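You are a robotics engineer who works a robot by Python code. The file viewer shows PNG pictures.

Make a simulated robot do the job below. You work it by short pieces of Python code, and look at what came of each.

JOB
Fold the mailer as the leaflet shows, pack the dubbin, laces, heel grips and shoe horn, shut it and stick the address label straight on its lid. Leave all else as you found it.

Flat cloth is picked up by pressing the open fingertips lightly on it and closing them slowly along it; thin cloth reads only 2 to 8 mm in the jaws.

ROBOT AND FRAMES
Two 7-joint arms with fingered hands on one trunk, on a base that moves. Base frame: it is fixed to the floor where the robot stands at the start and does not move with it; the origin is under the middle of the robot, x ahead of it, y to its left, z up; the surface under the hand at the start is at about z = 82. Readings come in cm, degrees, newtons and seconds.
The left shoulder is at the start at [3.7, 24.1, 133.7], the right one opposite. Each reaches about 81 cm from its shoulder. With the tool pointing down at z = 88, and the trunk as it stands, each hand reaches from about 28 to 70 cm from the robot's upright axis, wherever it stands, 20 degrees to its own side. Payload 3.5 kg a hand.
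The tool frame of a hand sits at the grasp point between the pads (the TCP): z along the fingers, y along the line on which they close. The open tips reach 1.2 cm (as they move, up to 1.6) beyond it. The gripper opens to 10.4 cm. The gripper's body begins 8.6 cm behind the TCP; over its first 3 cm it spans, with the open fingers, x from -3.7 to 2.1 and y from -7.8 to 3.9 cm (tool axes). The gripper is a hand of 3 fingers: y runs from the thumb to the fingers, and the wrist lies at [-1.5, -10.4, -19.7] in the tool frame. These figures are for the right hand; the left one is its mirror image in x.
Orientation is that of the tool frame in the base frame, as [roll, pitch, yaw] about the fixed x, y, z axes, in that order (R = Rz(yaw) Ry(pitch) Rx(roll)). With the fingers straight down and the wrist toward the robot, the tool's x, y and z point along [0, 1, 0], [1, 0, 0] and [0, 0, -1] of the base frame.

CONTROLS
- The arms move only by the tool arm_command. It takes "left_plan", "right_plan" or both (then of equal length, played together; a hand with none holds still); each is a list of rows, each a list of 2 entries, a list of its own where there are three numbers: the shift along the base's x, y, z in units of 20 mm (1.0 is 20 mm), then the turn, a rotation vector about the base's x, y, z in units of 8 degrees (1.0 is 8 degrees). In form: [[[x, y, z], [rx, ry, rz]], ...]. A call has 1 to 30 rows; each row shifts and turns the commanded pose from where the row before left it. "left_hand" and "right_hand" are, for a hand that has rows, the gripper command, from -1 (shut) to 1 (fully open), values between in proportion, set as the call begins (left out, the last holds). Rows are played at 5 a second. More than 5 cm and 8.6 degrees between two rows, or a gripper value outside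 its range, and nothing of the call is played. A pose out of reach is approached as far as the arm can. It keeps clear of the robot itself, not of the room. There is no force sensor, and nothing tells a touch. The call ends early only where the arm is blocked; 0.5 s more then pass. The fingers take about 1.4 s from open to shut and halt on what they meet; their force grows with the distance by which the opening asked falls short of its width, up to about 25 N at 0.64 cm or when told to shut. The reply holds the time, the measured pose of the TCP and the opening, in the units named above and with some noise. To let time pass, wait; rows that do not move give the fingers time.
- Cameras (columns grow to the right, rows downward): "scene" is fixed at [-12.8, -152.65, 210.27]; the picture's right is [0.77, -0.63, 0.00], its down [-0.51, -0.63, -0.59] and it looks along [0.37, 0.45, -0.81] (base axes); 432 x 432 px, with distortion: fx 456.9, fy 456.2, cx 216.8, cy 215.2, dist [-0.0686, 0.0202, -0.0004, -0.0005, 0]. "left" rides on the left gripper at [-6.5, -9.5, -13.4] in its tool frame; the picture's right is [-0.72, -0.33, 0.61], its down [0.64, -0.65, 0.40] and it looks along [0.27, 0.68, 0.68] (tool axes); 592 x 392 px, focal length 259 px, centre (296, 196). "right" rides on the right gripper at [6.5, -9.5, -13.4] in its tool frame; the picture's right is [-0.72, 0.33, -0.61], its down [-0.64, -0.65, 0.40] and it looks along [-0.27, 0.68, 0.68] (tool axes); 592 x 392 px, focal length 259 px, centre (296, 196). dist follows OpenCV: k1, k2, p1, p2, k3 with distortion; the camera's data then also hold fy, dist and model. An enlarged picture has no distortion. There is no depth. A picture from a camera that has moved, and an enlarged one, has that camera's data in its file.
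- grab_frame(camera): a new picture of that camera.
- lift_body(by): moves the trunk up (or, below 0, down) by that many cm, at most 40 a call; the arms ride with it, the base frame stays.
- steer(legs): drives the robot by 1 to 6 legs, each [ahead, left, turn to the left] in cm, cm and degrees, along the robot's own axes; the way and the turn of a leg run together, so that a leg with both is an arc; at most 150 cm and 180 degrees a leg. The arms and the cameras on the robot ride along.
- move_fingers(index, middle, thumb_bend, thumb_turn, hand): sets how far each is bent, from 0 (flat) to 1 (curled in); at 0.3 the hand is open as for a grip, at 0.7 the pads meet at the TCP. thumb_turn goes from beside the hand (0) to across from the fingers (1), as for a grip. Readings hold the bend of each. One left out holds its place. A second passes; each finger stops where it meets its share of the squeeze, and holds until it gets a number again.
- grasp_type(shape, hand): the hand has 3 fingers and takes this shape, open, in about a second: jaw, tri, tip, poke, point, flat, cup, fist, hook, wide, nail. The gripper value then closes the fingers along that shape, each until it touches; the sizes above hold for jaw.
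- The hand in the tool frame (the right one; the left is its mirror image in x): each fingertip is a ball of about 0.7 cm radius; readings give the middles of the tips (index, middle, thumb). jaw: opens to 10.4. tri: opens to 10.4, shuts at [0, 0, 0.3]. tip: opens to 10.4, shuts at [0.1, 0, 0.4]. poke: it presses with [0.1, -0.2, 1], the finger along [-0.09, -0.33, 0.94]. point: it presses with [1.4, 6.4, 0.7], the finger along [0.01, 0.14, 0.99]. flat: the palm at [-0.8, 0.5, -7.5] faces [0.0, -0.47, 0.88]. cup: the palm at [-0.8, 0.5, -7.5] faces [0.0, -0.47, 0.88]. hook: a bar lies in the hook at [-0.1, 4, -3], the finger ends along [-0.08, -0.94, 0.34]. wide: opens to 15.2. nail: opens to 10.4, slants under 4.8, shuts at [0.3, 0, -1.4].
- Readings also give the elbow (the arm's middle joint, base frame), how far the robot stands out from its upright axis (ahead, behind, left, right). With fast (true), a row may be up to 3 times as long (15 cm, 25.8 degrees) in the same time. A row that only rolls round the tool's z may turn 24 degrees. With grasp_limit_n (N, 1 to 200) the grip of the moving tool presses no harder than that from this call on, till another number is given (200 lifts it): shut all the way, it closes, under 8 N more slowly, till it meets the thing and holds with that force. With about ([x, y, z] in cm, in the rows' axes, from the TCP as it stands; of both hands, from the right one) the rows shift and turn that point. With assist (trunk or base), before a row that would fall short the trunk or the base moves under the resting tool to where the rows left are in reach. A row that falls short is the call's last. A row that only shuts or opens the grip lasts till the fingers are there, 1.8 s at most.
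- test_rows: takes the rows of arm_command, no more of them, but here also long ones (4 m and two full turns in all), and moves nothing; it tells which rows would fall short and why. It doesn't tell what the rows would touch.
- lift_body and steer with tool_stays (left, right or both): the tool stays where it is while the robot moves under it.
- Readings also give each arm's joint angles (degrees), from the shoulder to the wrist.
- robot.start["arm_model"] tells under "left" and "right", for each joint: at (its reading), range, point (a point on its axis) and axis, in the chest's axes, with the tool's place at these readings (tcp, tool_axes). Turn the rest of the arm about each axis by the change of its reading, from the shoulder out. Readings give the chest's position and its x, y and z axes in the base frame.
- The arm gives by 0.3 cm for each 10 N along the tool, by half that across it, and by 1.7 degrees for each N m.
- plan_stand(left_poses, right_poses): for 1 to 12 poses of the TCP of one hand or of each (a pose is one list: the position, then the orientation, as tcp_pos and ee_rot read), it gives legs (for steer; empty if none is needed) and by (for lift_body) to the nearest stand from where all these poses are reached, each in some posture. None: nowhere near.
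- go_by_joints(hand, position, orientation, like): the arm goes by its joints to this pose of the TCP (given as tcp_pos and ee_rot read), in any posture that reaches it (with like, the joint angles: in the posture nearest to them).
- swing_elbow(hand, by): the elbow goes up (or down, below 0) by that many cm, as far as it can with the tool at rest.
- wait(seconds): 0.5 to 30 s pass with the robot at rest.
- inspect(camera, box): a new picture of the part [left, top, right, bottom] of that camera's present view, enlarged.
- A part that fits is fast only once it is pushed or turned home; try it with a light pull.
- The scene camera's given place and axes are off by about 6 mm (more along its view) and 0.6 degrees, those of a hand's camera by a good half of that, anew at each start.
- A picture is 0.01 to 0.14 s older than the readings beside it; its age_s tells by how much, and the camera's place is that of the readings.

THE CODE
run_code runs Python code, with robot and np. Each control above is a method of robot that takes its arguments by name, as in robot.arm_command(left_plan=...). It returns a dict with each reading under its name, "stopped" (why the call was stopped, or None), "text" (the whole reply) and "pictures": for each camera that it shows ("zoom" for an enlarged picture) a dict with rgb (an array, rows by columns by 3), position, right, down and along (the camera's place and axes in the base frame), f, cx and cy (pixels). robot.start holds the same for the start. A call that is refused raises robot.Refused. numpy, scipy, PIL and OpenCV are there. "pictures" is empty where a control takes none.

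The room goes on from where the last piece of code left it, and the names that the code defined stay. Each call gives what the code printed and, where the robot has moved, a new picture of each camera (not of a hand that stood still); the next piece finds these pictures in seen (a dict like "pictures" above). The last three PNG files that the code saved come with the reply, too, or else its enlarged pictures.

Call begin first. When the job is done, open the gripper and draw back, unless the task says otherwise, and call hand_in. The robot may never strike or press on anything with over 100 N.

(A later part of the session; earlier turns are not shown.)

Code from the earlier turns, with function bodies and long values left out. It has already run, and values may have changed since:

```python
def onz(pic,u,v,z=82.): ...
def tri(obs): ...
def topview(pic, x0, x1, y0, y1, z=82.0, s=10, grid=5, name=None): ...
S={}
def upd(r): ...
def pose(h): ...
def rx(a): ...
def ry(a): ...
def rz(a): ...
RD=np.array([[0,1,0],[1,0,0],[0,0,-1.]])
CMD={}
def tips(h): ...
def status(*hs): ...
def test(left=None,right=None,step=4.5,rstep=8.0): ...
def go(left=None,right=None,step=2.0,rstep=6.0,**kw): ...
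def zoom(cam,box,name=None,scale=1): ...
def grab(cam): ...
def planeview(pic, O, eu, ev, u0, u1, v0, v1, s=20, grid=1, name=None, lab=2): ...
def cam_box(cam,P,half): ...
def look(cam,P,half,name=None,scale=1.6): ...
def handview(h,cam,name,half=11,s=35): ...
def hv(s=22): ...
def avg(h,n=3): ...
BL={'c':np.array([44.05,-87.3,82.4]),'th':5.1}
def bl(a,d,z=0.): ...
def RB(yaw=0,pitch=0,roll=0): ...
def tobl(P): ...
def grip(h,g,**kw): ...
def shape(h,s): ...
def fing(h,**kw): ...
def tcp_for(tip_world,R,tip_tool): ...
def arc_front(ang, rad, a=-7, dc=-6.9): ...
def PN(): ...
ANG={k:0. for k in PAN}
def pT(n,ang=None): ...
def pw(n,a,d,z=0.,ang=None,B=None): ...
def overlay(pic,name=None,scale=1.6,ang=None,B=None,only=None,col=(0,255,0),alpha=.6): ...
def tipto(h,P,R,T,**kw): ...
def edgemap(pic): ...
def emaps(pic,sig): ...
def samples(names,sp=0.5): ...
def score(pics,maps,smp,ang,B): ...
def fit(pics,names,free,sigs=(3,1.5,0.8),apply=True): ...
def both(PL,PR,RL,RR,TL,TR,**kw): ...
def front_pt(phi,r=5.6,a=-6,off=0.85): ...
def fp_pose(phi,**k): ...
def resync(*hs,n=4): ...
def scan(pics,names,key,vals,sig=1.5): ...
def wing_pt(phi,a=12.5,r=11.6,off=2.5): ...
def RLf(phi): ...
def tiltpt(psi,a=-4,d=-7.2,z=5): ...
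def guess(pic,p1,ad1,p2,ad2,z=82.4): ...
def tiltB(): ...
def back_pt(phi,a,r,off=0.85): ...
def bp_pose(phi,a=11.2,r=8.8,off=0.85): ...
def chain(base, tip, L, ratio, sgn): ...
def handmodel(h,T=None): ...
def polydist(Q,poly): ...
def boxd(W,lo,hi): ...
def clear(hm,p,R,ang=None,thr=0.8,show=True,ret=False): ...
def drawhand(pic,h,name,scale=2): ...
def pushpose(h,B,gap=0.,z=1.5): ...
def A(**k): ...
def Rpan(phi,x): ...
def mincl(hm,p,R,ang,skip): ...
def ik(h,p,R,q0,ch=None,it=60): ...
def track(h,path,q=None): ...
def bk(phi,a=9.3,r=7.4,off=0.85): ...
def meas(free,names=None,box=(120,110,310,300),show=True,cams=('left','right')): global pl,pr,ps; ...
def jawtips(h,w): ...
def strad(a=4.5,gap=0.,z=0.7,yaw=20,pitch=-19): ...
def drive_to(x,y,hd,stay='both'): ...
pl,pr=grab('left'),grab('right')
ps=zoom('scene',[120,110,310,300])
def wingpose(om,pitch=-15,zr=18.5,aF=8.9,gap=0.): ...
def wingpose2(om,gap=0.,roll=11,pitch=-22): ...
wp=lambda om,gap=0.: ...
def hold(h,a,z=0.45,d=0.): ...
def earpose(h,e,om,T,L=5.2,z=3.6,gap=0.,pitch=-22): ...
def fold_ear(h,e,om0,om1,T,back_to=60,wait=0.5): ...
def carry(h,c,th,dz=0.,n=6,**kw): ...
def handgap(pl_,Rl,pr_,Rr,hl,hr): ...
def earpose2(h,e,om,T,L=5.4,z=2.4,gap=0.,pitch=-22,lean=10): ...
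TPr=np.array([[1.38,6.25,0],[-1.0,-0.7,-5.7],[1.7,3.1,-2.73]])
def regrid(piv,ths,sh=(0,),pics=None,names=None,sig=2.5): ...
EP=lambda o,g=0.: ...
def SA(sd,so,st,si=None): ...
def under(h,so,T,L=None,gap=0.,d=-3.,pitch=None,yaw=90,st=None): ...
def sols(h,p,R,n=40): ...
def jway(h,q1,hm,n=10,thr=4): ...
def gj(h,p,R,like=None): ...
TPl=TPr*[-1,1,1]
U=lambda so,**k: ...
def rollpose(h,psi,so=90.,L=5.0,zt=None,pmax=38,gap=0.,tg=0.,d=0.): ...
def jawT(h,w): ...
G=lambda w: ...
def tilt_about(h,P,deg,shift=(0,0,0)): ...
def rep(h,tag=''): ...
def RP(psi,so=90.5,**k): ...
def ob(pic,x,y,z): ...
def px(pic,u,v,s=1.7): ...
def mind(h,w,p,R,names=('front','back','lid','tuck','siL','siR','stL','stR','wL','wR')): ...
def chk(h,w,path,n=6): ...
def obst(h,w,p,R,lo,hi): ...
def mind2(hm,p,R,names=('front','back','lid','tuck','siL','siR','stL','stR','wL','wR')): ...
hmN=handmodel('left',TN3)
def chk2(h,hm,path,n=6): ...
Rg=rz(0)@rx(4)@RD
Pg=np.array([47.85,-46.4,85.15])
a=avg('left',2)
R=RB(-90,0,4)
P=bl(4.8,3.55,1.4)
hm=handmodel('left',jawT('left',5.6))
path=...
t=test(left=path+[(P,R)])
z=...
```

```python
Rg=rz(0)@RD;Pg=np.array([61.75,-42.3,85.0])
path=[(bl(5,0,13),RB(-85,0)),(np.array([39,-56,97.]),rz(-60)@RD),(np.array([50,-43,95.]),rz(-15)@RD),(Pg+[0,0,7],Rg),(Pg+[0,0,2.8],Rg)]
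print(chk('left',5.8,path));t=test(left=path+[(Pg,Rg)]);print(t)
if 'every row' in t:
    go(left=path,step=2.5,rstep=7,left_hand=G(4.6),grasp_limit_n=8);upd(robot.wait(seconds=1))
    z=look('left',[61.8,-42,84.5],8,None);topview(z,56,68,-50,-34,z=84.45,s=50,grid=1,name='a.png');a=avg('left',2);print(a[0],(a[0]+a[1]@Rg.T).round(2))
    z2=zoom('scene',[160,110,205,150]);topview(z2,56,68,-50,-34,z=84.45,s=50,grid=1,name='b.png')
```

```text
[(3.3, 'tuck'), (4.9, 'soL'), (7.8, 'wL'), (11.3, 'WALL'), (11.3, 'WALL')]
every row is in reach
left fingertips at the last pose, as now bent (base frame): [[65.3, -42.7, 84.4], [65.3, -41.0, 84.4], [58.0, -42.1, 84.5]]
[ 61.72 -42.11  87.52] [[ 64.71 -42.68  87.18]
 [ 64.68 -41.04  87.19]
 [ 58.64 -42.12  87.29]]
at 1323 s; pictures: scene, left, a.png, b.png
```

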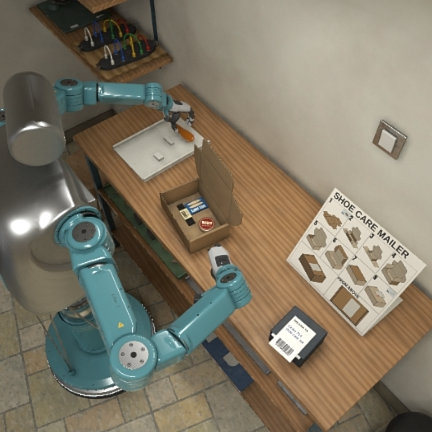

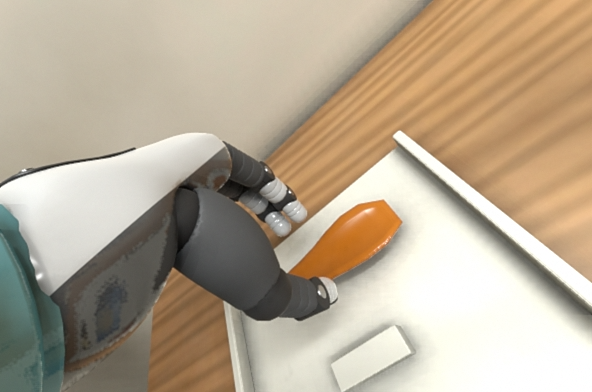

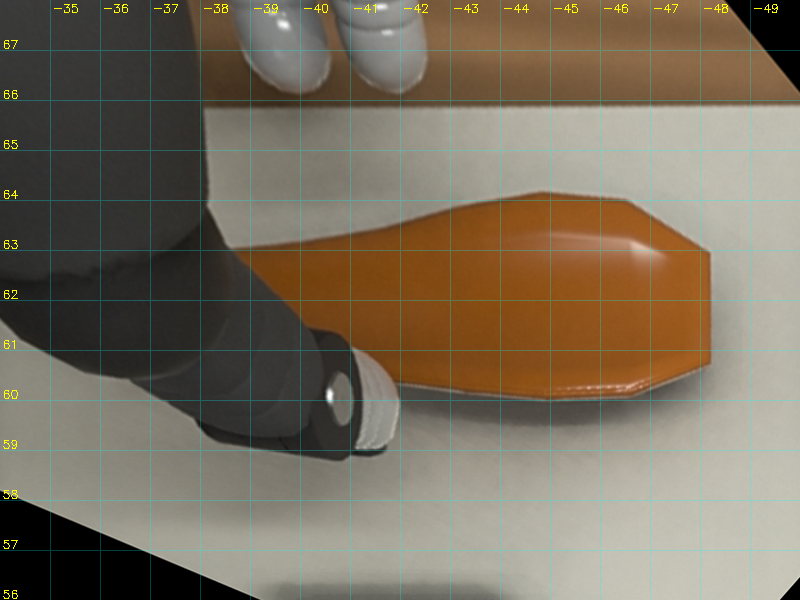

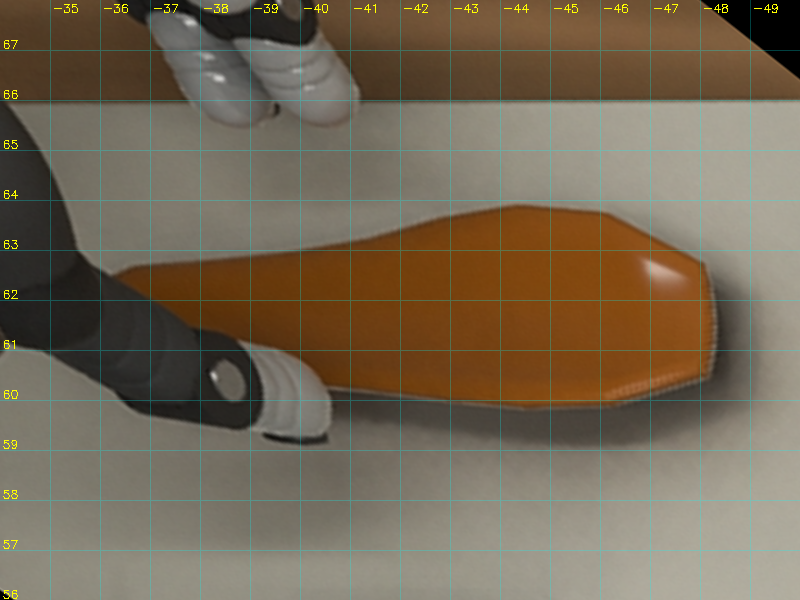

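```python
Pg=np.array([61.88,-42.9,85.0])
go(left=[(Pg+[0,0,2.5],Rg),(Pg,Rg)],step=.7);upd(robot.wait(seconds=.5));print(tips('left').round(2))
grip('left',-1,grasp_limit_n=8);upd(robot.wait(seconds=1.5))
a=avg('left',2);print(S['left_width'],(a[0]+a[1]@Rg.T).round(2),a[0])
go(left=(Pg+[0,0,3],Rg),step=.7);upd(robot.wait(seconds=2))
print(S['left_width']);look('left',Pg+[0,0,2.5],8,'a.png',1.6);zoom('scene',[150,100,215,150],'b.png',1.6);
```

```text
[[ 64.88 -43.28  84.48]
 [ 64.85 -41.64  84.49]
 [ 58.81 -42.69  84.59]]
1.04 [[ 62.69 -43.35  84.61]
 [ 63.12 -41.68  84.47]
 [ 60.99 -42.73  84.79]] [ 62.01 -42.74  84.92]
0.95
at 1332 s; pictures: scene, left, a.png, b.png
```

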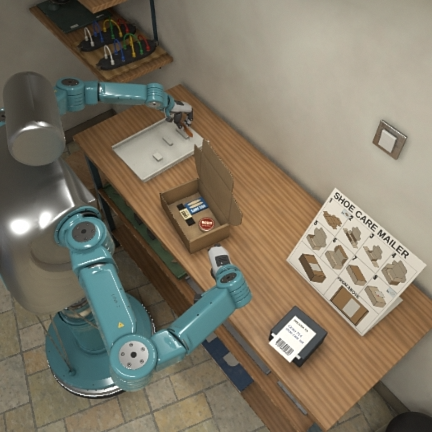

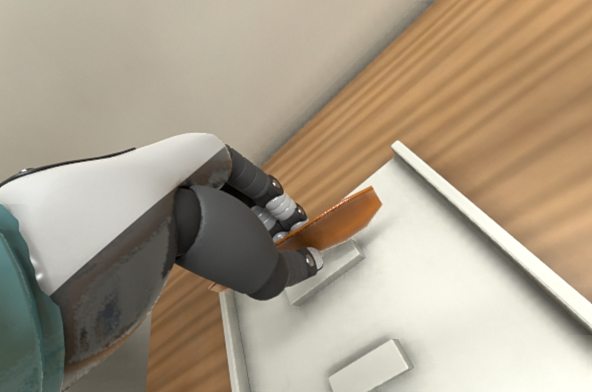

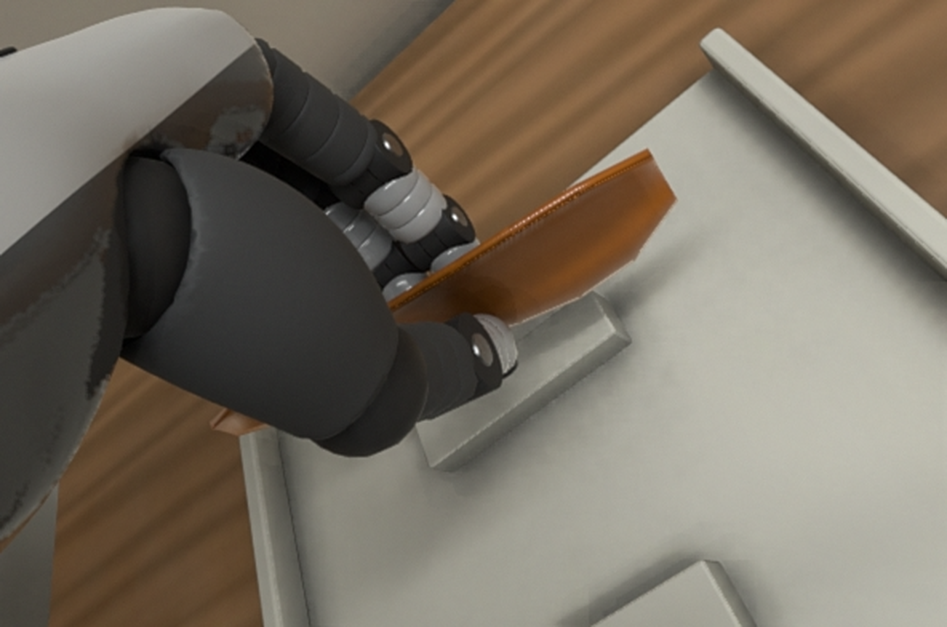

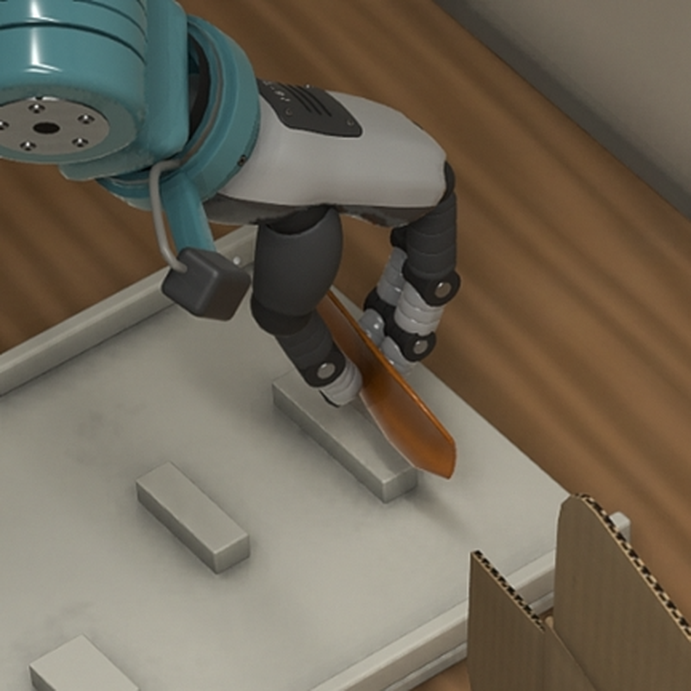

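```python
za=look('left',Pg+[0,0,2.5],8,'a.png',1.6);zb=zoom('scene',[150,100,215,150],'b.png',1.6);zc=look('right',Pg+[0,0,2.5],8,'c.png',1.6)
p,R=pose('left');print(S['left_width'])
for nm,o in {'top':[px(za,650,151,1.6),px(zb,455,442,1.6)],'bot':[px(za,677,198,1.6),px(zb,452,478,1.6)],'low':[px(za,635,262,1.6),px(zb,412,462,1.6)]}.items():
    P,e=tri(o);print(nm,P.round(2),((P-p)).round(2),np.round(e,2))
```

```text
0.95
top [ 61.55 -48.76  88.6 ] [-0.36 -5.96  0.96] [0.04 0.04]
bot [ 61.52 -48.47  86.59] [-0.39 -5.67 -1.05] [0.01 0.01]
low [ 60.96 -46.79  86.44] [-0.95 -3.99 -1.2 ] [0.01 0.01]
at 1332 s; pictures: a.png, b.png, c.png
```

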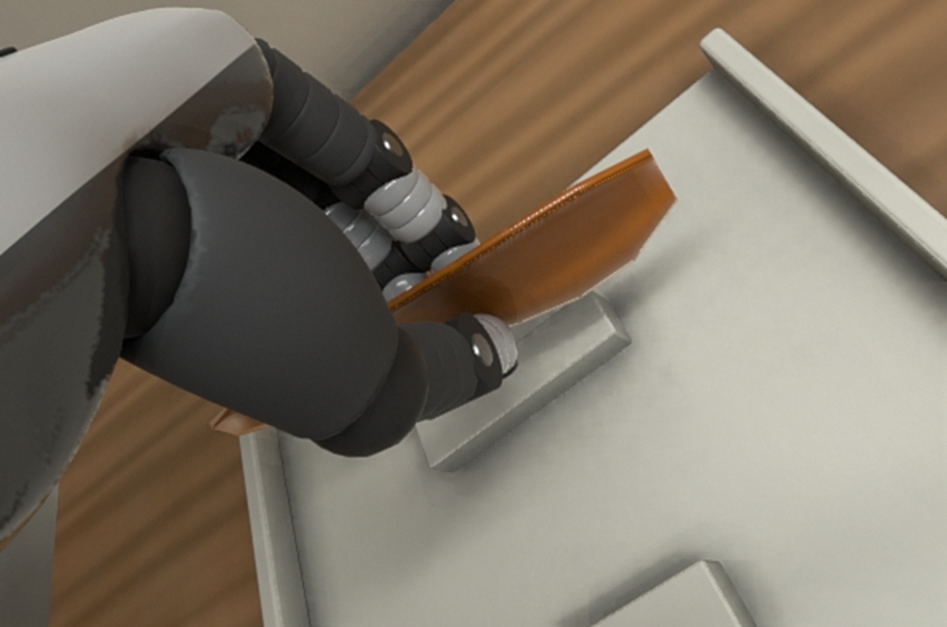

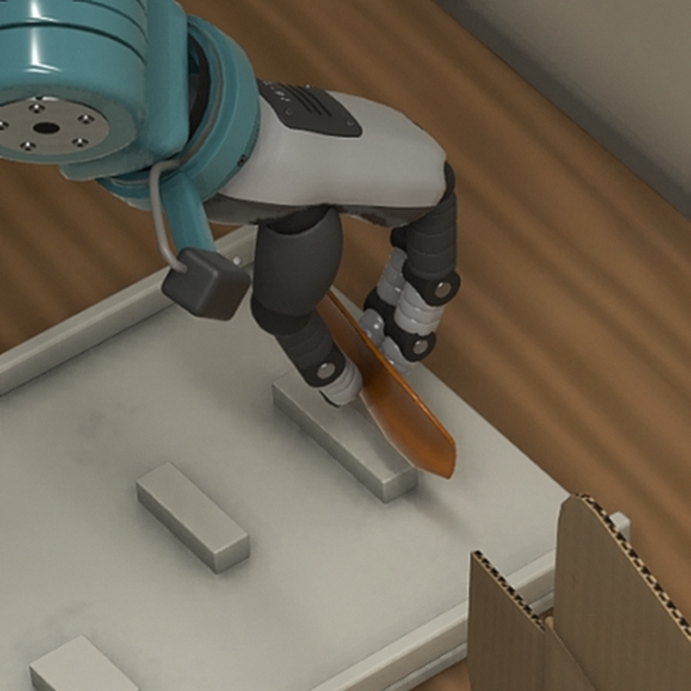

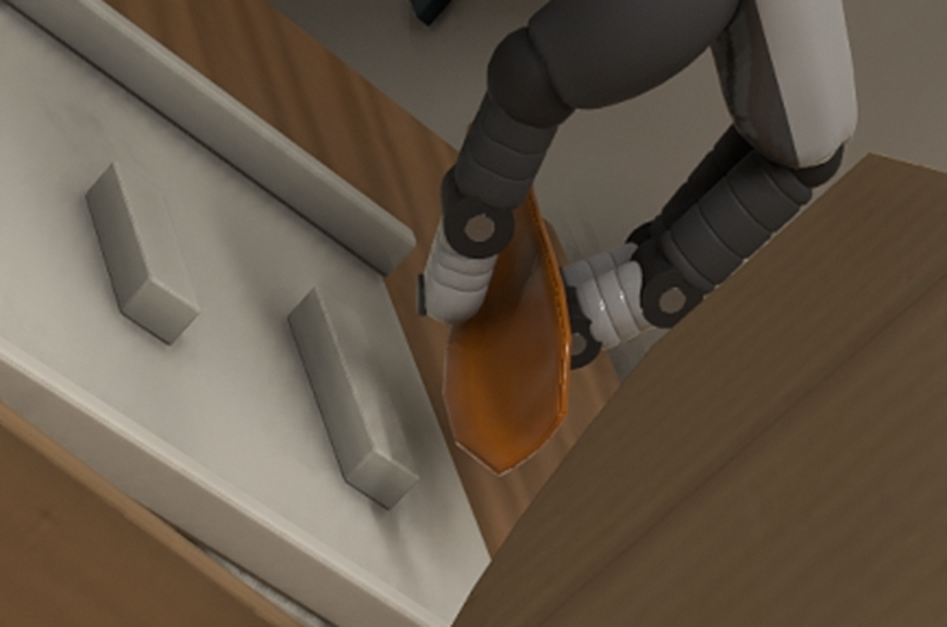

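```python
R0=RB(4,0);R=RB(4,16);P=bl(1.0,-1.0,2.75)
hm=handmodel('left',jawT('left',1.0))
path=[(np.array([55,-42,94.]),RD),(np.array([41,-47,96.]),rz(-7)@RD),(bl(13,-1.5,13.5),R0),(bl(1,-1.5,12.5),R0),(bl(1,-1.5,6),RB(4,6)),(P+[0,0,0.8],R)]
print(chk2('left',hm,path+[(P,R)]),mind('left',3.5,P,R),mind('left',3.5,P+[0,0,3],R));t=test(left=path+[(P,R)]);print(t)
if 'every row' in t:
    go(left=path,step=1.5,rstep=4);print(S['left_width']);rep('left')
    z=look('left',bl(1,-1,2),8,'b.png',1.5);zoom('scene',[150,160,250,260],'a.png',2)
```

```text
[(12.1, 'wL'), (15.7, 'wL'), (5.2, 'soL'), (4.8, 'siL'), (3.0, 'front'), (1.9, 'lid'), (1.8, 'lid')] (np.float64(1.8), 'back') (np.float64(2.0), 'lid')
every row is in reach
left fingertips at the last pose, as now bent (base frame): [[39.4, -77.2, 84.4], [39.6, -75.5, 84.4], [37.8, -76.5, 85.1]]
0.68
 w 0.68 bend [0.7, 0.69, 0.67, 1.0] tips [[0.62, -0.5, 2.89], [2.33, -0.54, 2.72], [1.04, -2.03, 3.44]] err [ 0.19 -0.11 -0.18]
at 1343 s; pictures: scene, left, b.png, a.png
```

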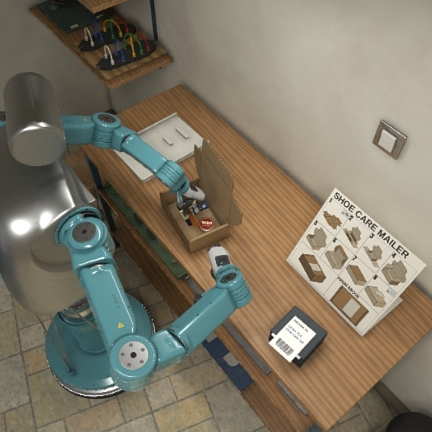

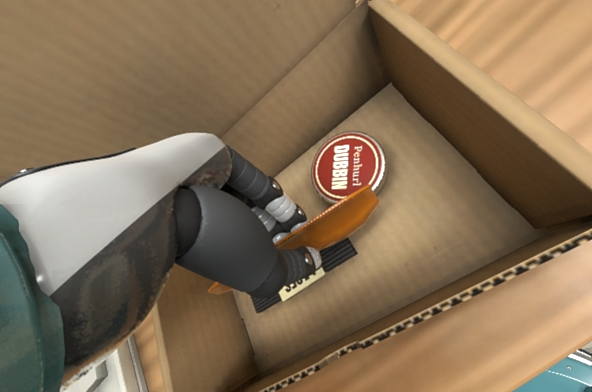

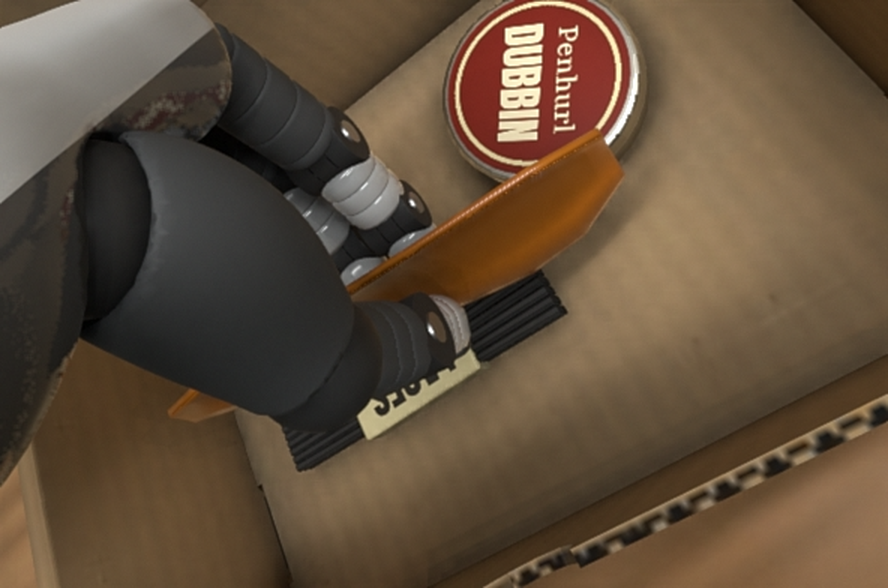

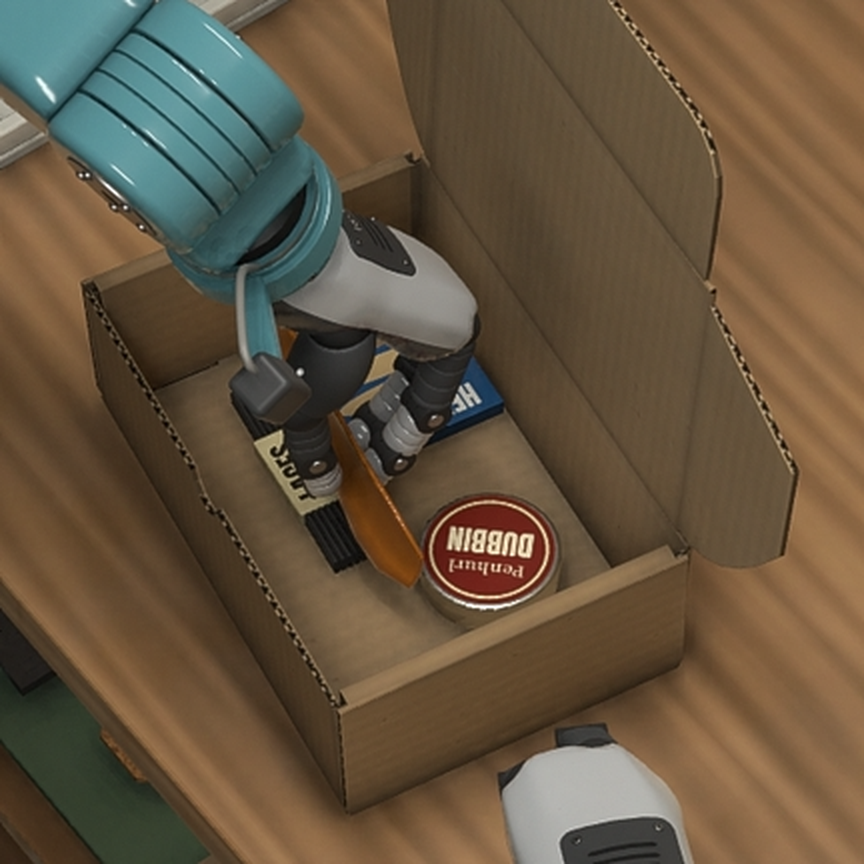

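```python
go(left=(P+[0,0,-0.05],R),step=.4);upd(robot.wait(seconds=.5));rep('left')
grip('left',G(2.0));upd(robot.wait(seconds=1))
grip('left',G(4.0));upd(robot.wait(seconds=1))
zoom('scene',[150,160,250,260],'a.png',2)
go(left=[(P+rz(BL['th'])@[0.6,0,1.5],R),(P+rz(BL['th'])@[0.3,0,5],RB(4,8)),(bl(1,-1.5,12),R0)],step=.8)
upd(robot.wait(seconds=1))
z=look('left',bl(0,0,1),11,'b.png',1.6)
meas(['x','y','th'],show=False)
ea=rz(BL['th'])@np.array([0,1,0.]);ed=rz(BL['th'])@np.array([1,0,0.])
planeview(z,bl(0,0,1.2),-ea,ed,-12,12,-8,8,s=40,grid=1,name='c.png',lab=2);
```

```text
w 0.68 bend [0.7, 0.69, 0.67, 1.0] tips [[0.61, -0.53, 1.95], [2.32, -0.57, 1.8], [1.03, -2.05, 2.52]] err [ 0.18 -0.13 -0.26]
fit [ 39.55 -77.86  82.4 ] -10.83 {}
at 1354 s; pictures: scene, left, a.png, b.png, c.png
```

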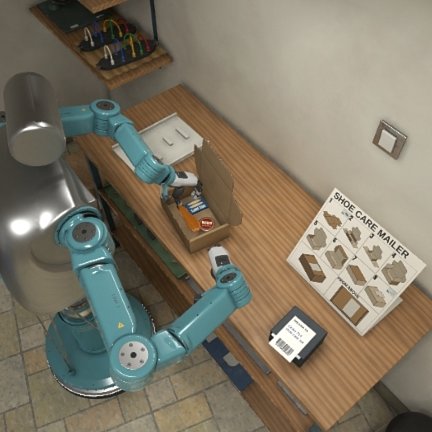

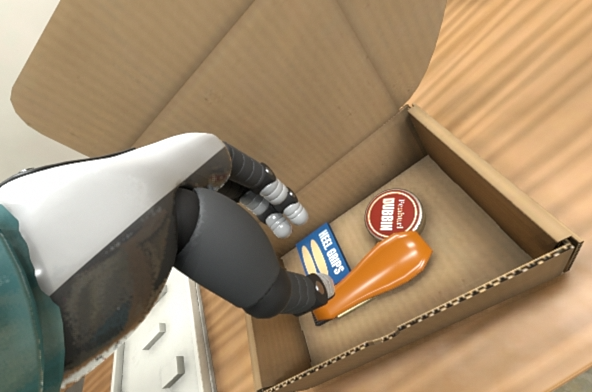

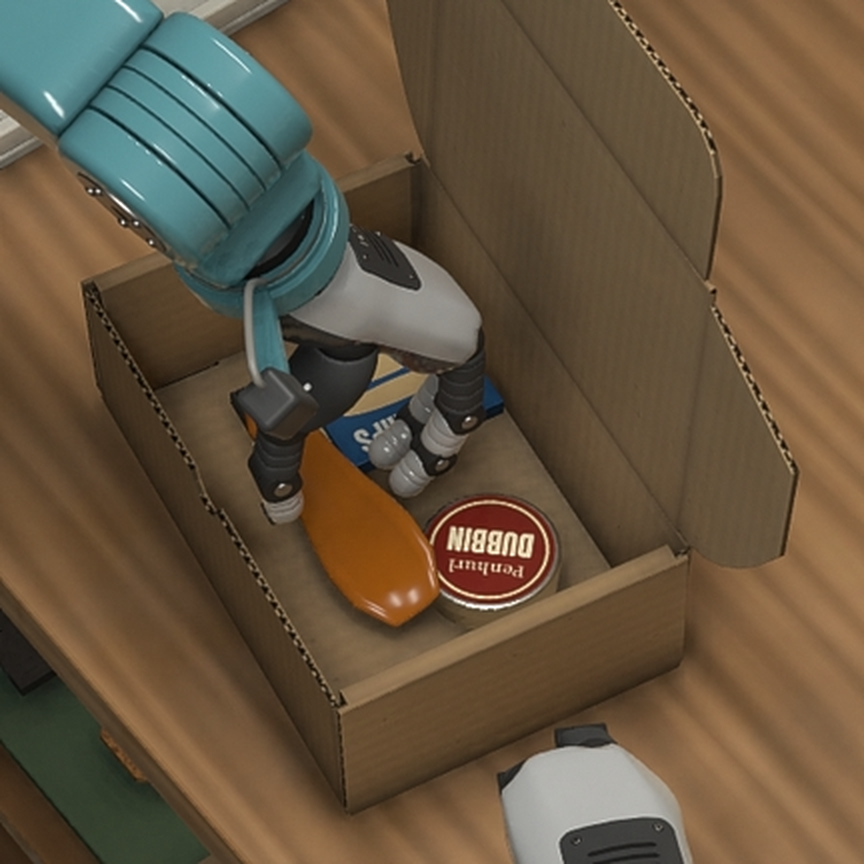

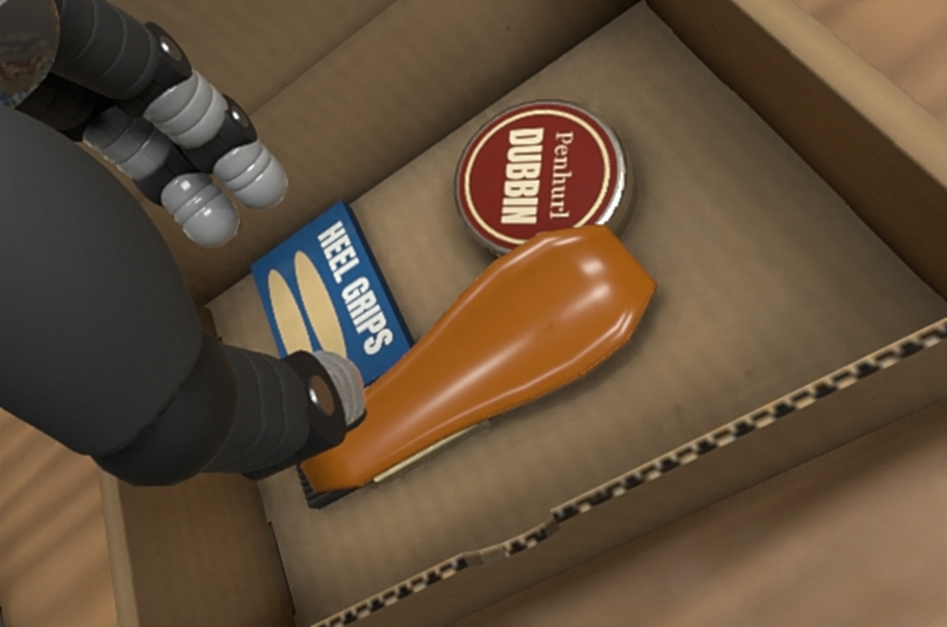

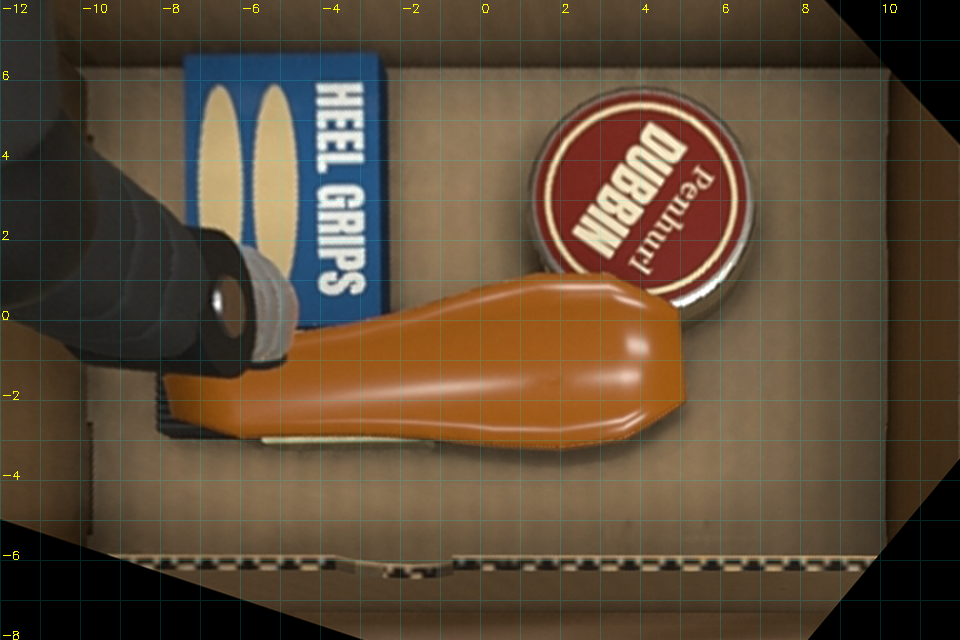

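```python
drive_to(-4,-83,8);resync('left','right',n=2)
zz=zoom('scene',[280,180,432,340],'a.png',2.4)
status()
```

```text
base [-4.5, -79.19, 6.1] chest [-0.3, -78.64, 121.78]
left p [ 38.49 -76.52  94.19] err [ 0.09 -0.02  0.  ] roterr [ 0. -0. -0.] w 4.12 bend [0.55, 0.54, 0.54, 1.0] 
   tips [[41.14, -77.44, 93.8], [41.27, -75.68, 93.75], [35.67, -76.2, 93.85]] 
   q [79.6, 16.2, -89.2, 116.0, 36.5, -90.8, 85.3] elbow [26.75, -45.74, 112.98]
right p [  26.89 -104.61   99.97] err [ 0.01 -0.01  0.  ] roterr [ 0.  0. -0.] w 3.96 bend [0.55, 0.55, 0.55, 1.0] 
   tips [[27.67, -101.93, 100.24], [29.22, -102.81, 100.24], [25.68, -106.88, 99.03]] 
   q [91.3, 115.6, -100.5, 143.6, 114.4, -35.5, -46.4] elbow [-2.98, -131.62, 122.38]
at 1360 s; pictures: scene, a.png
```

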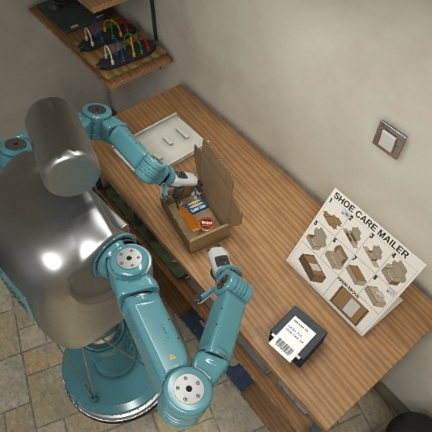

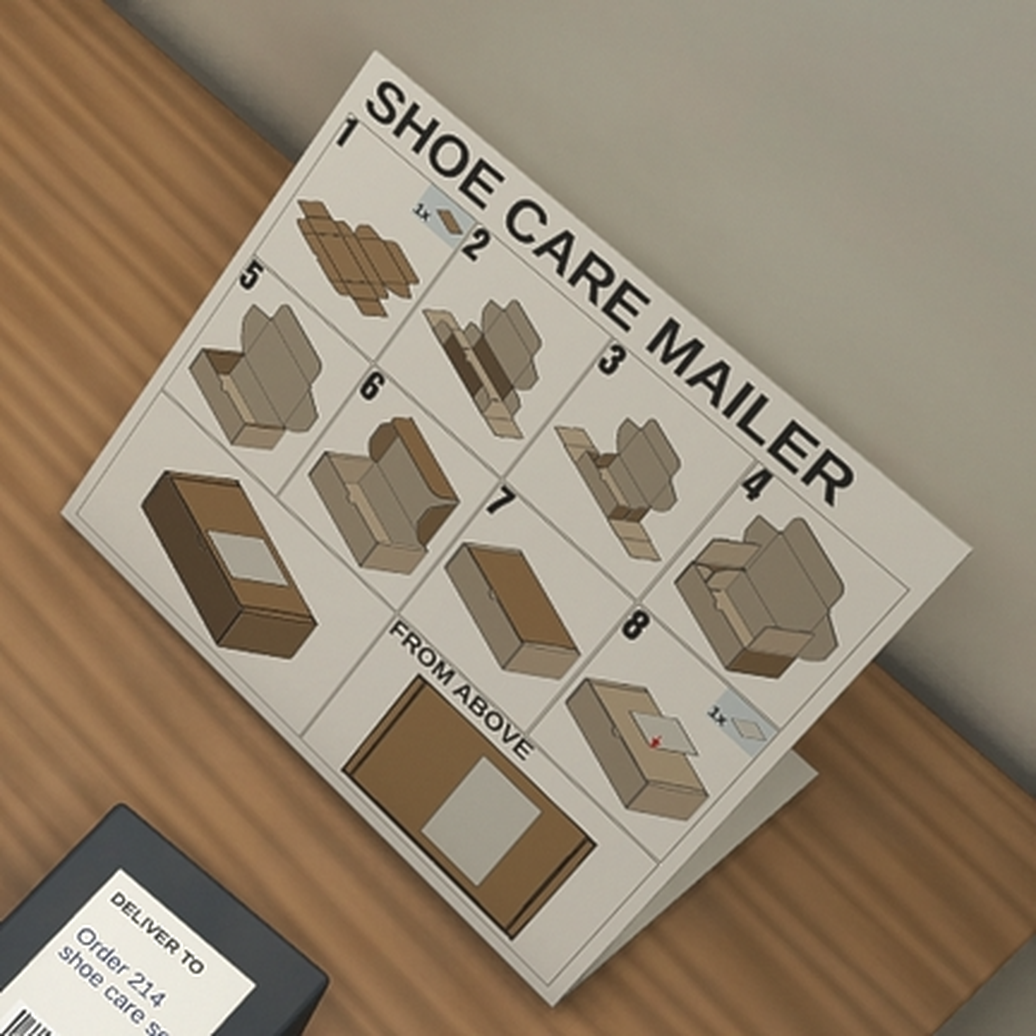

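```python
def wingang(k,om,lean=1.0):
    tl=np.interp(om,[-10,0,35,60,90,120],[0,0,15,11,2,-4])*lean
    b=np.interp(om,[0,25,70,100],[86,90,90,86])
    return A(**{'w'+k:om,'lid':tl-(b-86)*0.0,'back':b})
def wingp(h,om,T,w=4.5,u=5.0,gap=0.,pitch=-30,lean=1.0):
    s=1 if h=='left' else -1;k='L' if s>0 else 'R';ang=wingang(k,om,lean)
    P=pw('w'+k,s*(10.2+w),14.35+u,-0.85-gap,ang)
    y=np.interp(om,[0,50,120],[-102,-92,-80]);ln=np.interp(om,[0,35,80],[10,2,0])
    R=rz(BL['th'])@ry(ln)@rz(-BL['th'])@RB(s*y,pitch)
    return (tcp_for(P,R,T[0]),R),ang
hrP=handmodel('right',TPr);hlP=handmodel('left',TPl)
Ph=pw('front',-6.3,-7.1-5.3,-0.07);Rh=RB(0,-2);hlj=handmodel('left',jawT('left',0))
for om in (0,20,35,60,90,105,118):
    (p,R),ang=wingp('right',om,TPr)
    print(om,p.round(1),tobl(p+R@TPr[0]).round(1),clear(hrP,p,R,ang,thr=2.0),handgap(Ph,Rh,p,R,hlj,hrP)[0],'|',clear(hlj,Ph,Rh,ang,thr=3).replace('front','f')[-60:])
(p,R),_=wingp('right',0,TPr,gap=1.2);sd=rz(BL['th'])@np.array([0,-1,0.])
print(test(right=[(p+sd*5+[-6,0,7],R),(p+sd*4,R),(p,R)]+[wingp('right',om,TPr)[0] for om in (35,60,90,118)]))
for q in (p+sd*5+[-6,0,7],p+sd*4,p): print(clear(hrP,q,R,thr=6))
print(test(left=[(Ph+[0,0,7],Rh),(Ph,Rh)]))
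```

```text
0 [ 46.3 -99.2  91. ] [-14.7   8.7  12.1] wR-itip:0.01 wR-i2:0.12 wR-i1:0.4 wR-i0:1.07 wR-ttip:1.86 13.0 | 3 f-i2:0.1 f-t2:0.28 f-m2:0.36 f-i1:0.53 f-t1:0.99 f-m1:1.45
20 [ 43.2 -98.8  91.1] [-14.7   5.7  12. ] wR-itip:0.01 wR-i2:0.23 wR-i1:0.9 10.53 | 3 f-i2:0.1 f-t2:0.28 f-m2:0.36 f-i1:0.53 f-t1:0.99 f-m1:1.45
35 [ 41.4 -98.2  90.7] [-14.3   3.9  11.5] wR-itip:0.01 wR-i2:0.28 wR-i1:1.12 9.01 | 3 f-i2:0.1 f-t2:0.28 f-m2:0.36 f-i1:0.53 f-t1:0.99 f-m1:1.45
60 [ 40.1 -96.8  90.7] [-13.1   2.7  11.4] wR-itip:0.01 wR-i2:0.25 wR-i1:1.05 7.35 | 3 f-i2:0.1 f-t2:0.28 f-m2:0.36 f-i1:0.53 f-t1:0.99 f-m1:1.45
90 [ 40.3 -94.8  91.5] [-11.    3.   12.2] wR-itip:0.01 wR-i2:0.21 wR-i1:0.92 6.22 | 3 f-i2:0.1 f-t2:0.28 f-m2:0.36 f-i1:0.53 f-t1:0.99 f-m1:1.45
105 [ 40.8 -93.7  91.8] [-9.8  3.5 12.5] wR-itip:0.01 wR-i2:0.22 wR-i1:0.94 6.17 | 3 f-i2:0.1 f-t2:0.28 f-m2:0.36 f-i1:0.53 f-t1:0.99 f-m1:1.45
118 [ 41.2 -92.8  92. ] [-8.8  4.  12.7] wR-itip:0.01 wR-i2:0.23 wR-i1:0.96 6.31 | 3 f-i2:0.1 f-t2:0.28 f-m2:0.36 f-i1:0.53 f-t1:0.99 f-m1:1.45
every row is in reach
right fingertips at the last pose, as now bent (base frame): [[41.6, -90.1, 92.9], [43.1, -90.7, 92.9], [40.5, -94.9, 90.3]]
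wR-itip:5.36 wR-i2:5.47
wR-itip:2.36 wR-i2:2.4 wR-i1:3.07 wR-i0:4.69 wR-ttip:5.94
wR-itip:1.19 wR-i2:1.3 wR-i1:1.58 wR-i0:2.19 wR-ttip:2.64 wR-t2:3.03 lid-itip:4.14 lid-i2:4.36 wR-t1:4.7
every row is in reach
left fingertips at the last pose, as now bent (base frame): [[33.8, -83.8, 87.3], [34.2, -82.2, 87.4], [28.5, -82.2, 87.3]]
at 1360 s; pictures: scene
```

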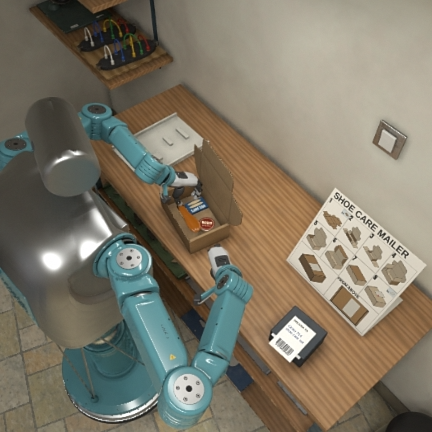

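```python
go(left=[(Ph+[0,0,7],Rh)],left_hand=G(3),grasp_limit_n=200,step=2);go(left=(Ph,Rh),step=1.5)
grip('left',-1);upd(robot.wait(seconds=1))
go(left=(Ph+[0,0,-0.5],Rh),step=.5)
shape('right','point')
meas(['x','y','th','front','back','wR'],show=False);rep('left')
(p,R),_=wingp('right',0,TPr,gap=1.2);sd=rz(BL['th'])@np.array([0,-1,0.])
path=[(p+sd*5+[-8,0,7],R),(p+sd*4.5,R),(p,R)]
print(chk2('right',hrP,path))
if min(c[0] for c in chk2('right',hrP,path))>0.8:
    go(right=path,step=2,rstep=6);meas(['x','y','th','wR'])
```

```text
fit [ 39.24 -78.15  82.4 ] -11.31 {'front': np.float64(86.9), 'back': np.float64(85.5), 'wR': np.float64(-0.0)}
 w 0.0 bend [0.71, 0.71, 0.69, 1.0] tips [[-6.72, -6.46, 4.78], [-5.02, -6.44, 4.95], [-6.15, -7.65, 4.92]] err [-0.13  0.1   0.45]
[(7.2, 'wR'), (2.2, 'wR'), (1.1, 'wR')]
fit [ 39.44 -77.85  82.4 ] -11.53 {'wR': np.float64(0.5)}
at 1373 s; pictures: scene, right, left, a.png, b.png, c.png
```

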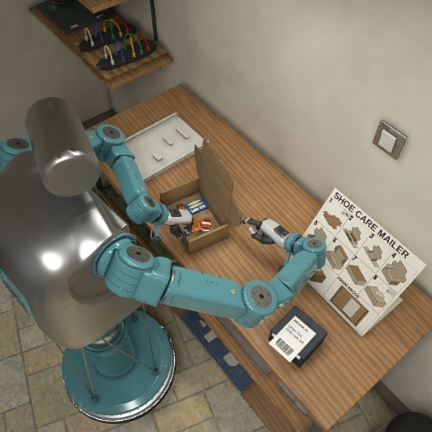

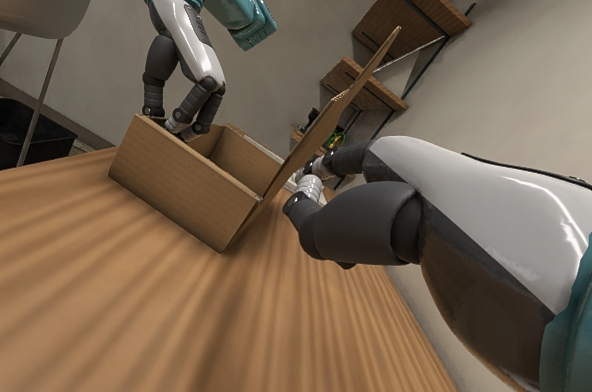

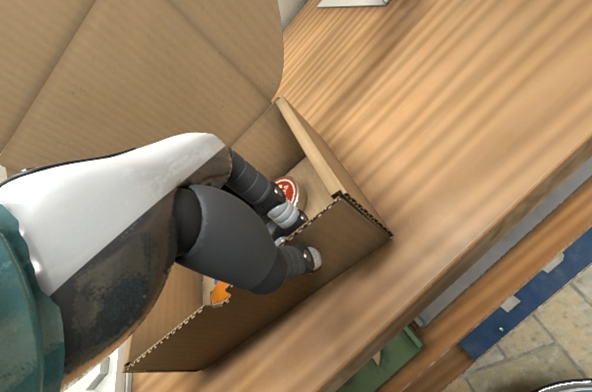

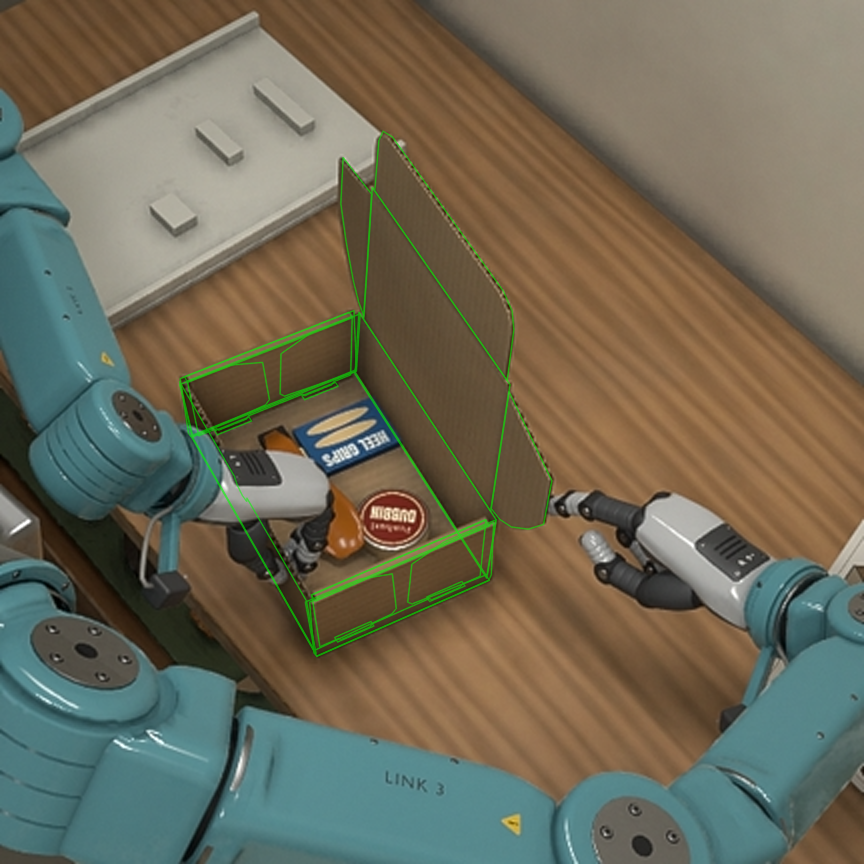

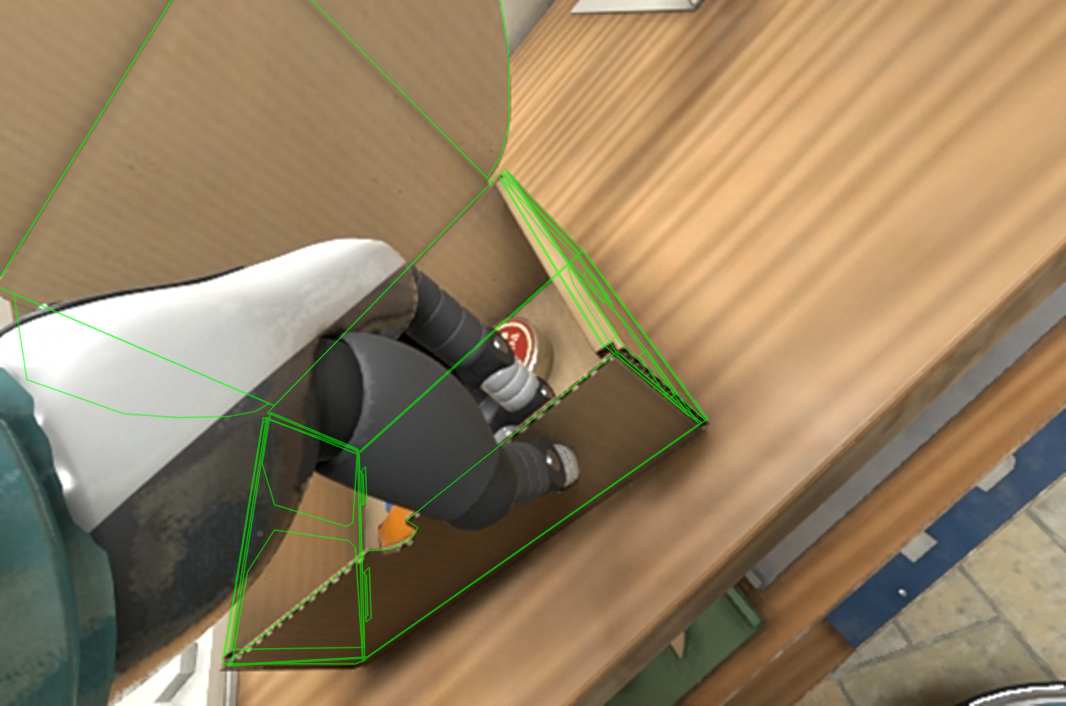

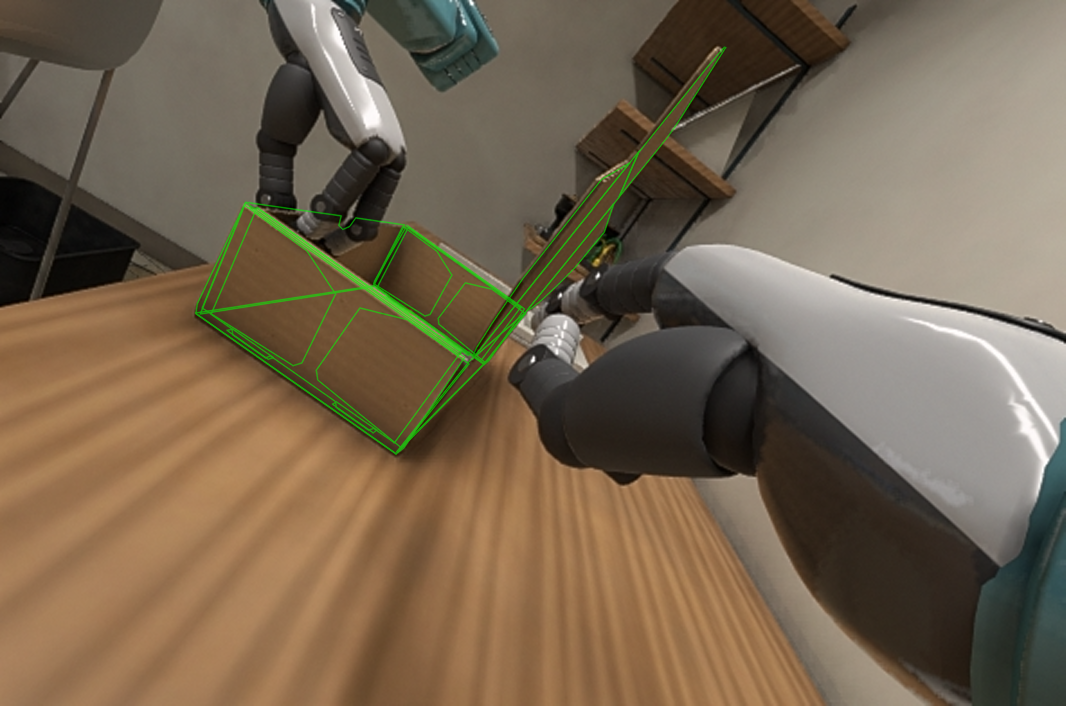

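```python
p,R=CMD['left'];go(left=(p+[0,0,-0.15],R))
go(right=[wingp('right',om,TPr)[0] for om in (0,10,20,28,35,45)],step=.6,rstep=3)
ANG.update(wingang('R',45))
meas(['x','y','th','wR','lid','back']);rep('left')
```

```text
fit [ 39.35 -77.78  82.4 ] -10.87 {'wR': np.float64(47.0), 'lid': np.float64(12.1), 'back': np.float64(90.5)}
 w 0.0 bend [0.71, 0.71, 0.68, 1.0] tips [[-7.03, -6.67, 4.75], [-5.43, -6.58, 4.81], [-6.41, -8.01, 4.91]] err [-0.06 -0.04  0.53]
at 1378 s; pictures: scene, right, a.png, b.png, c.png
```

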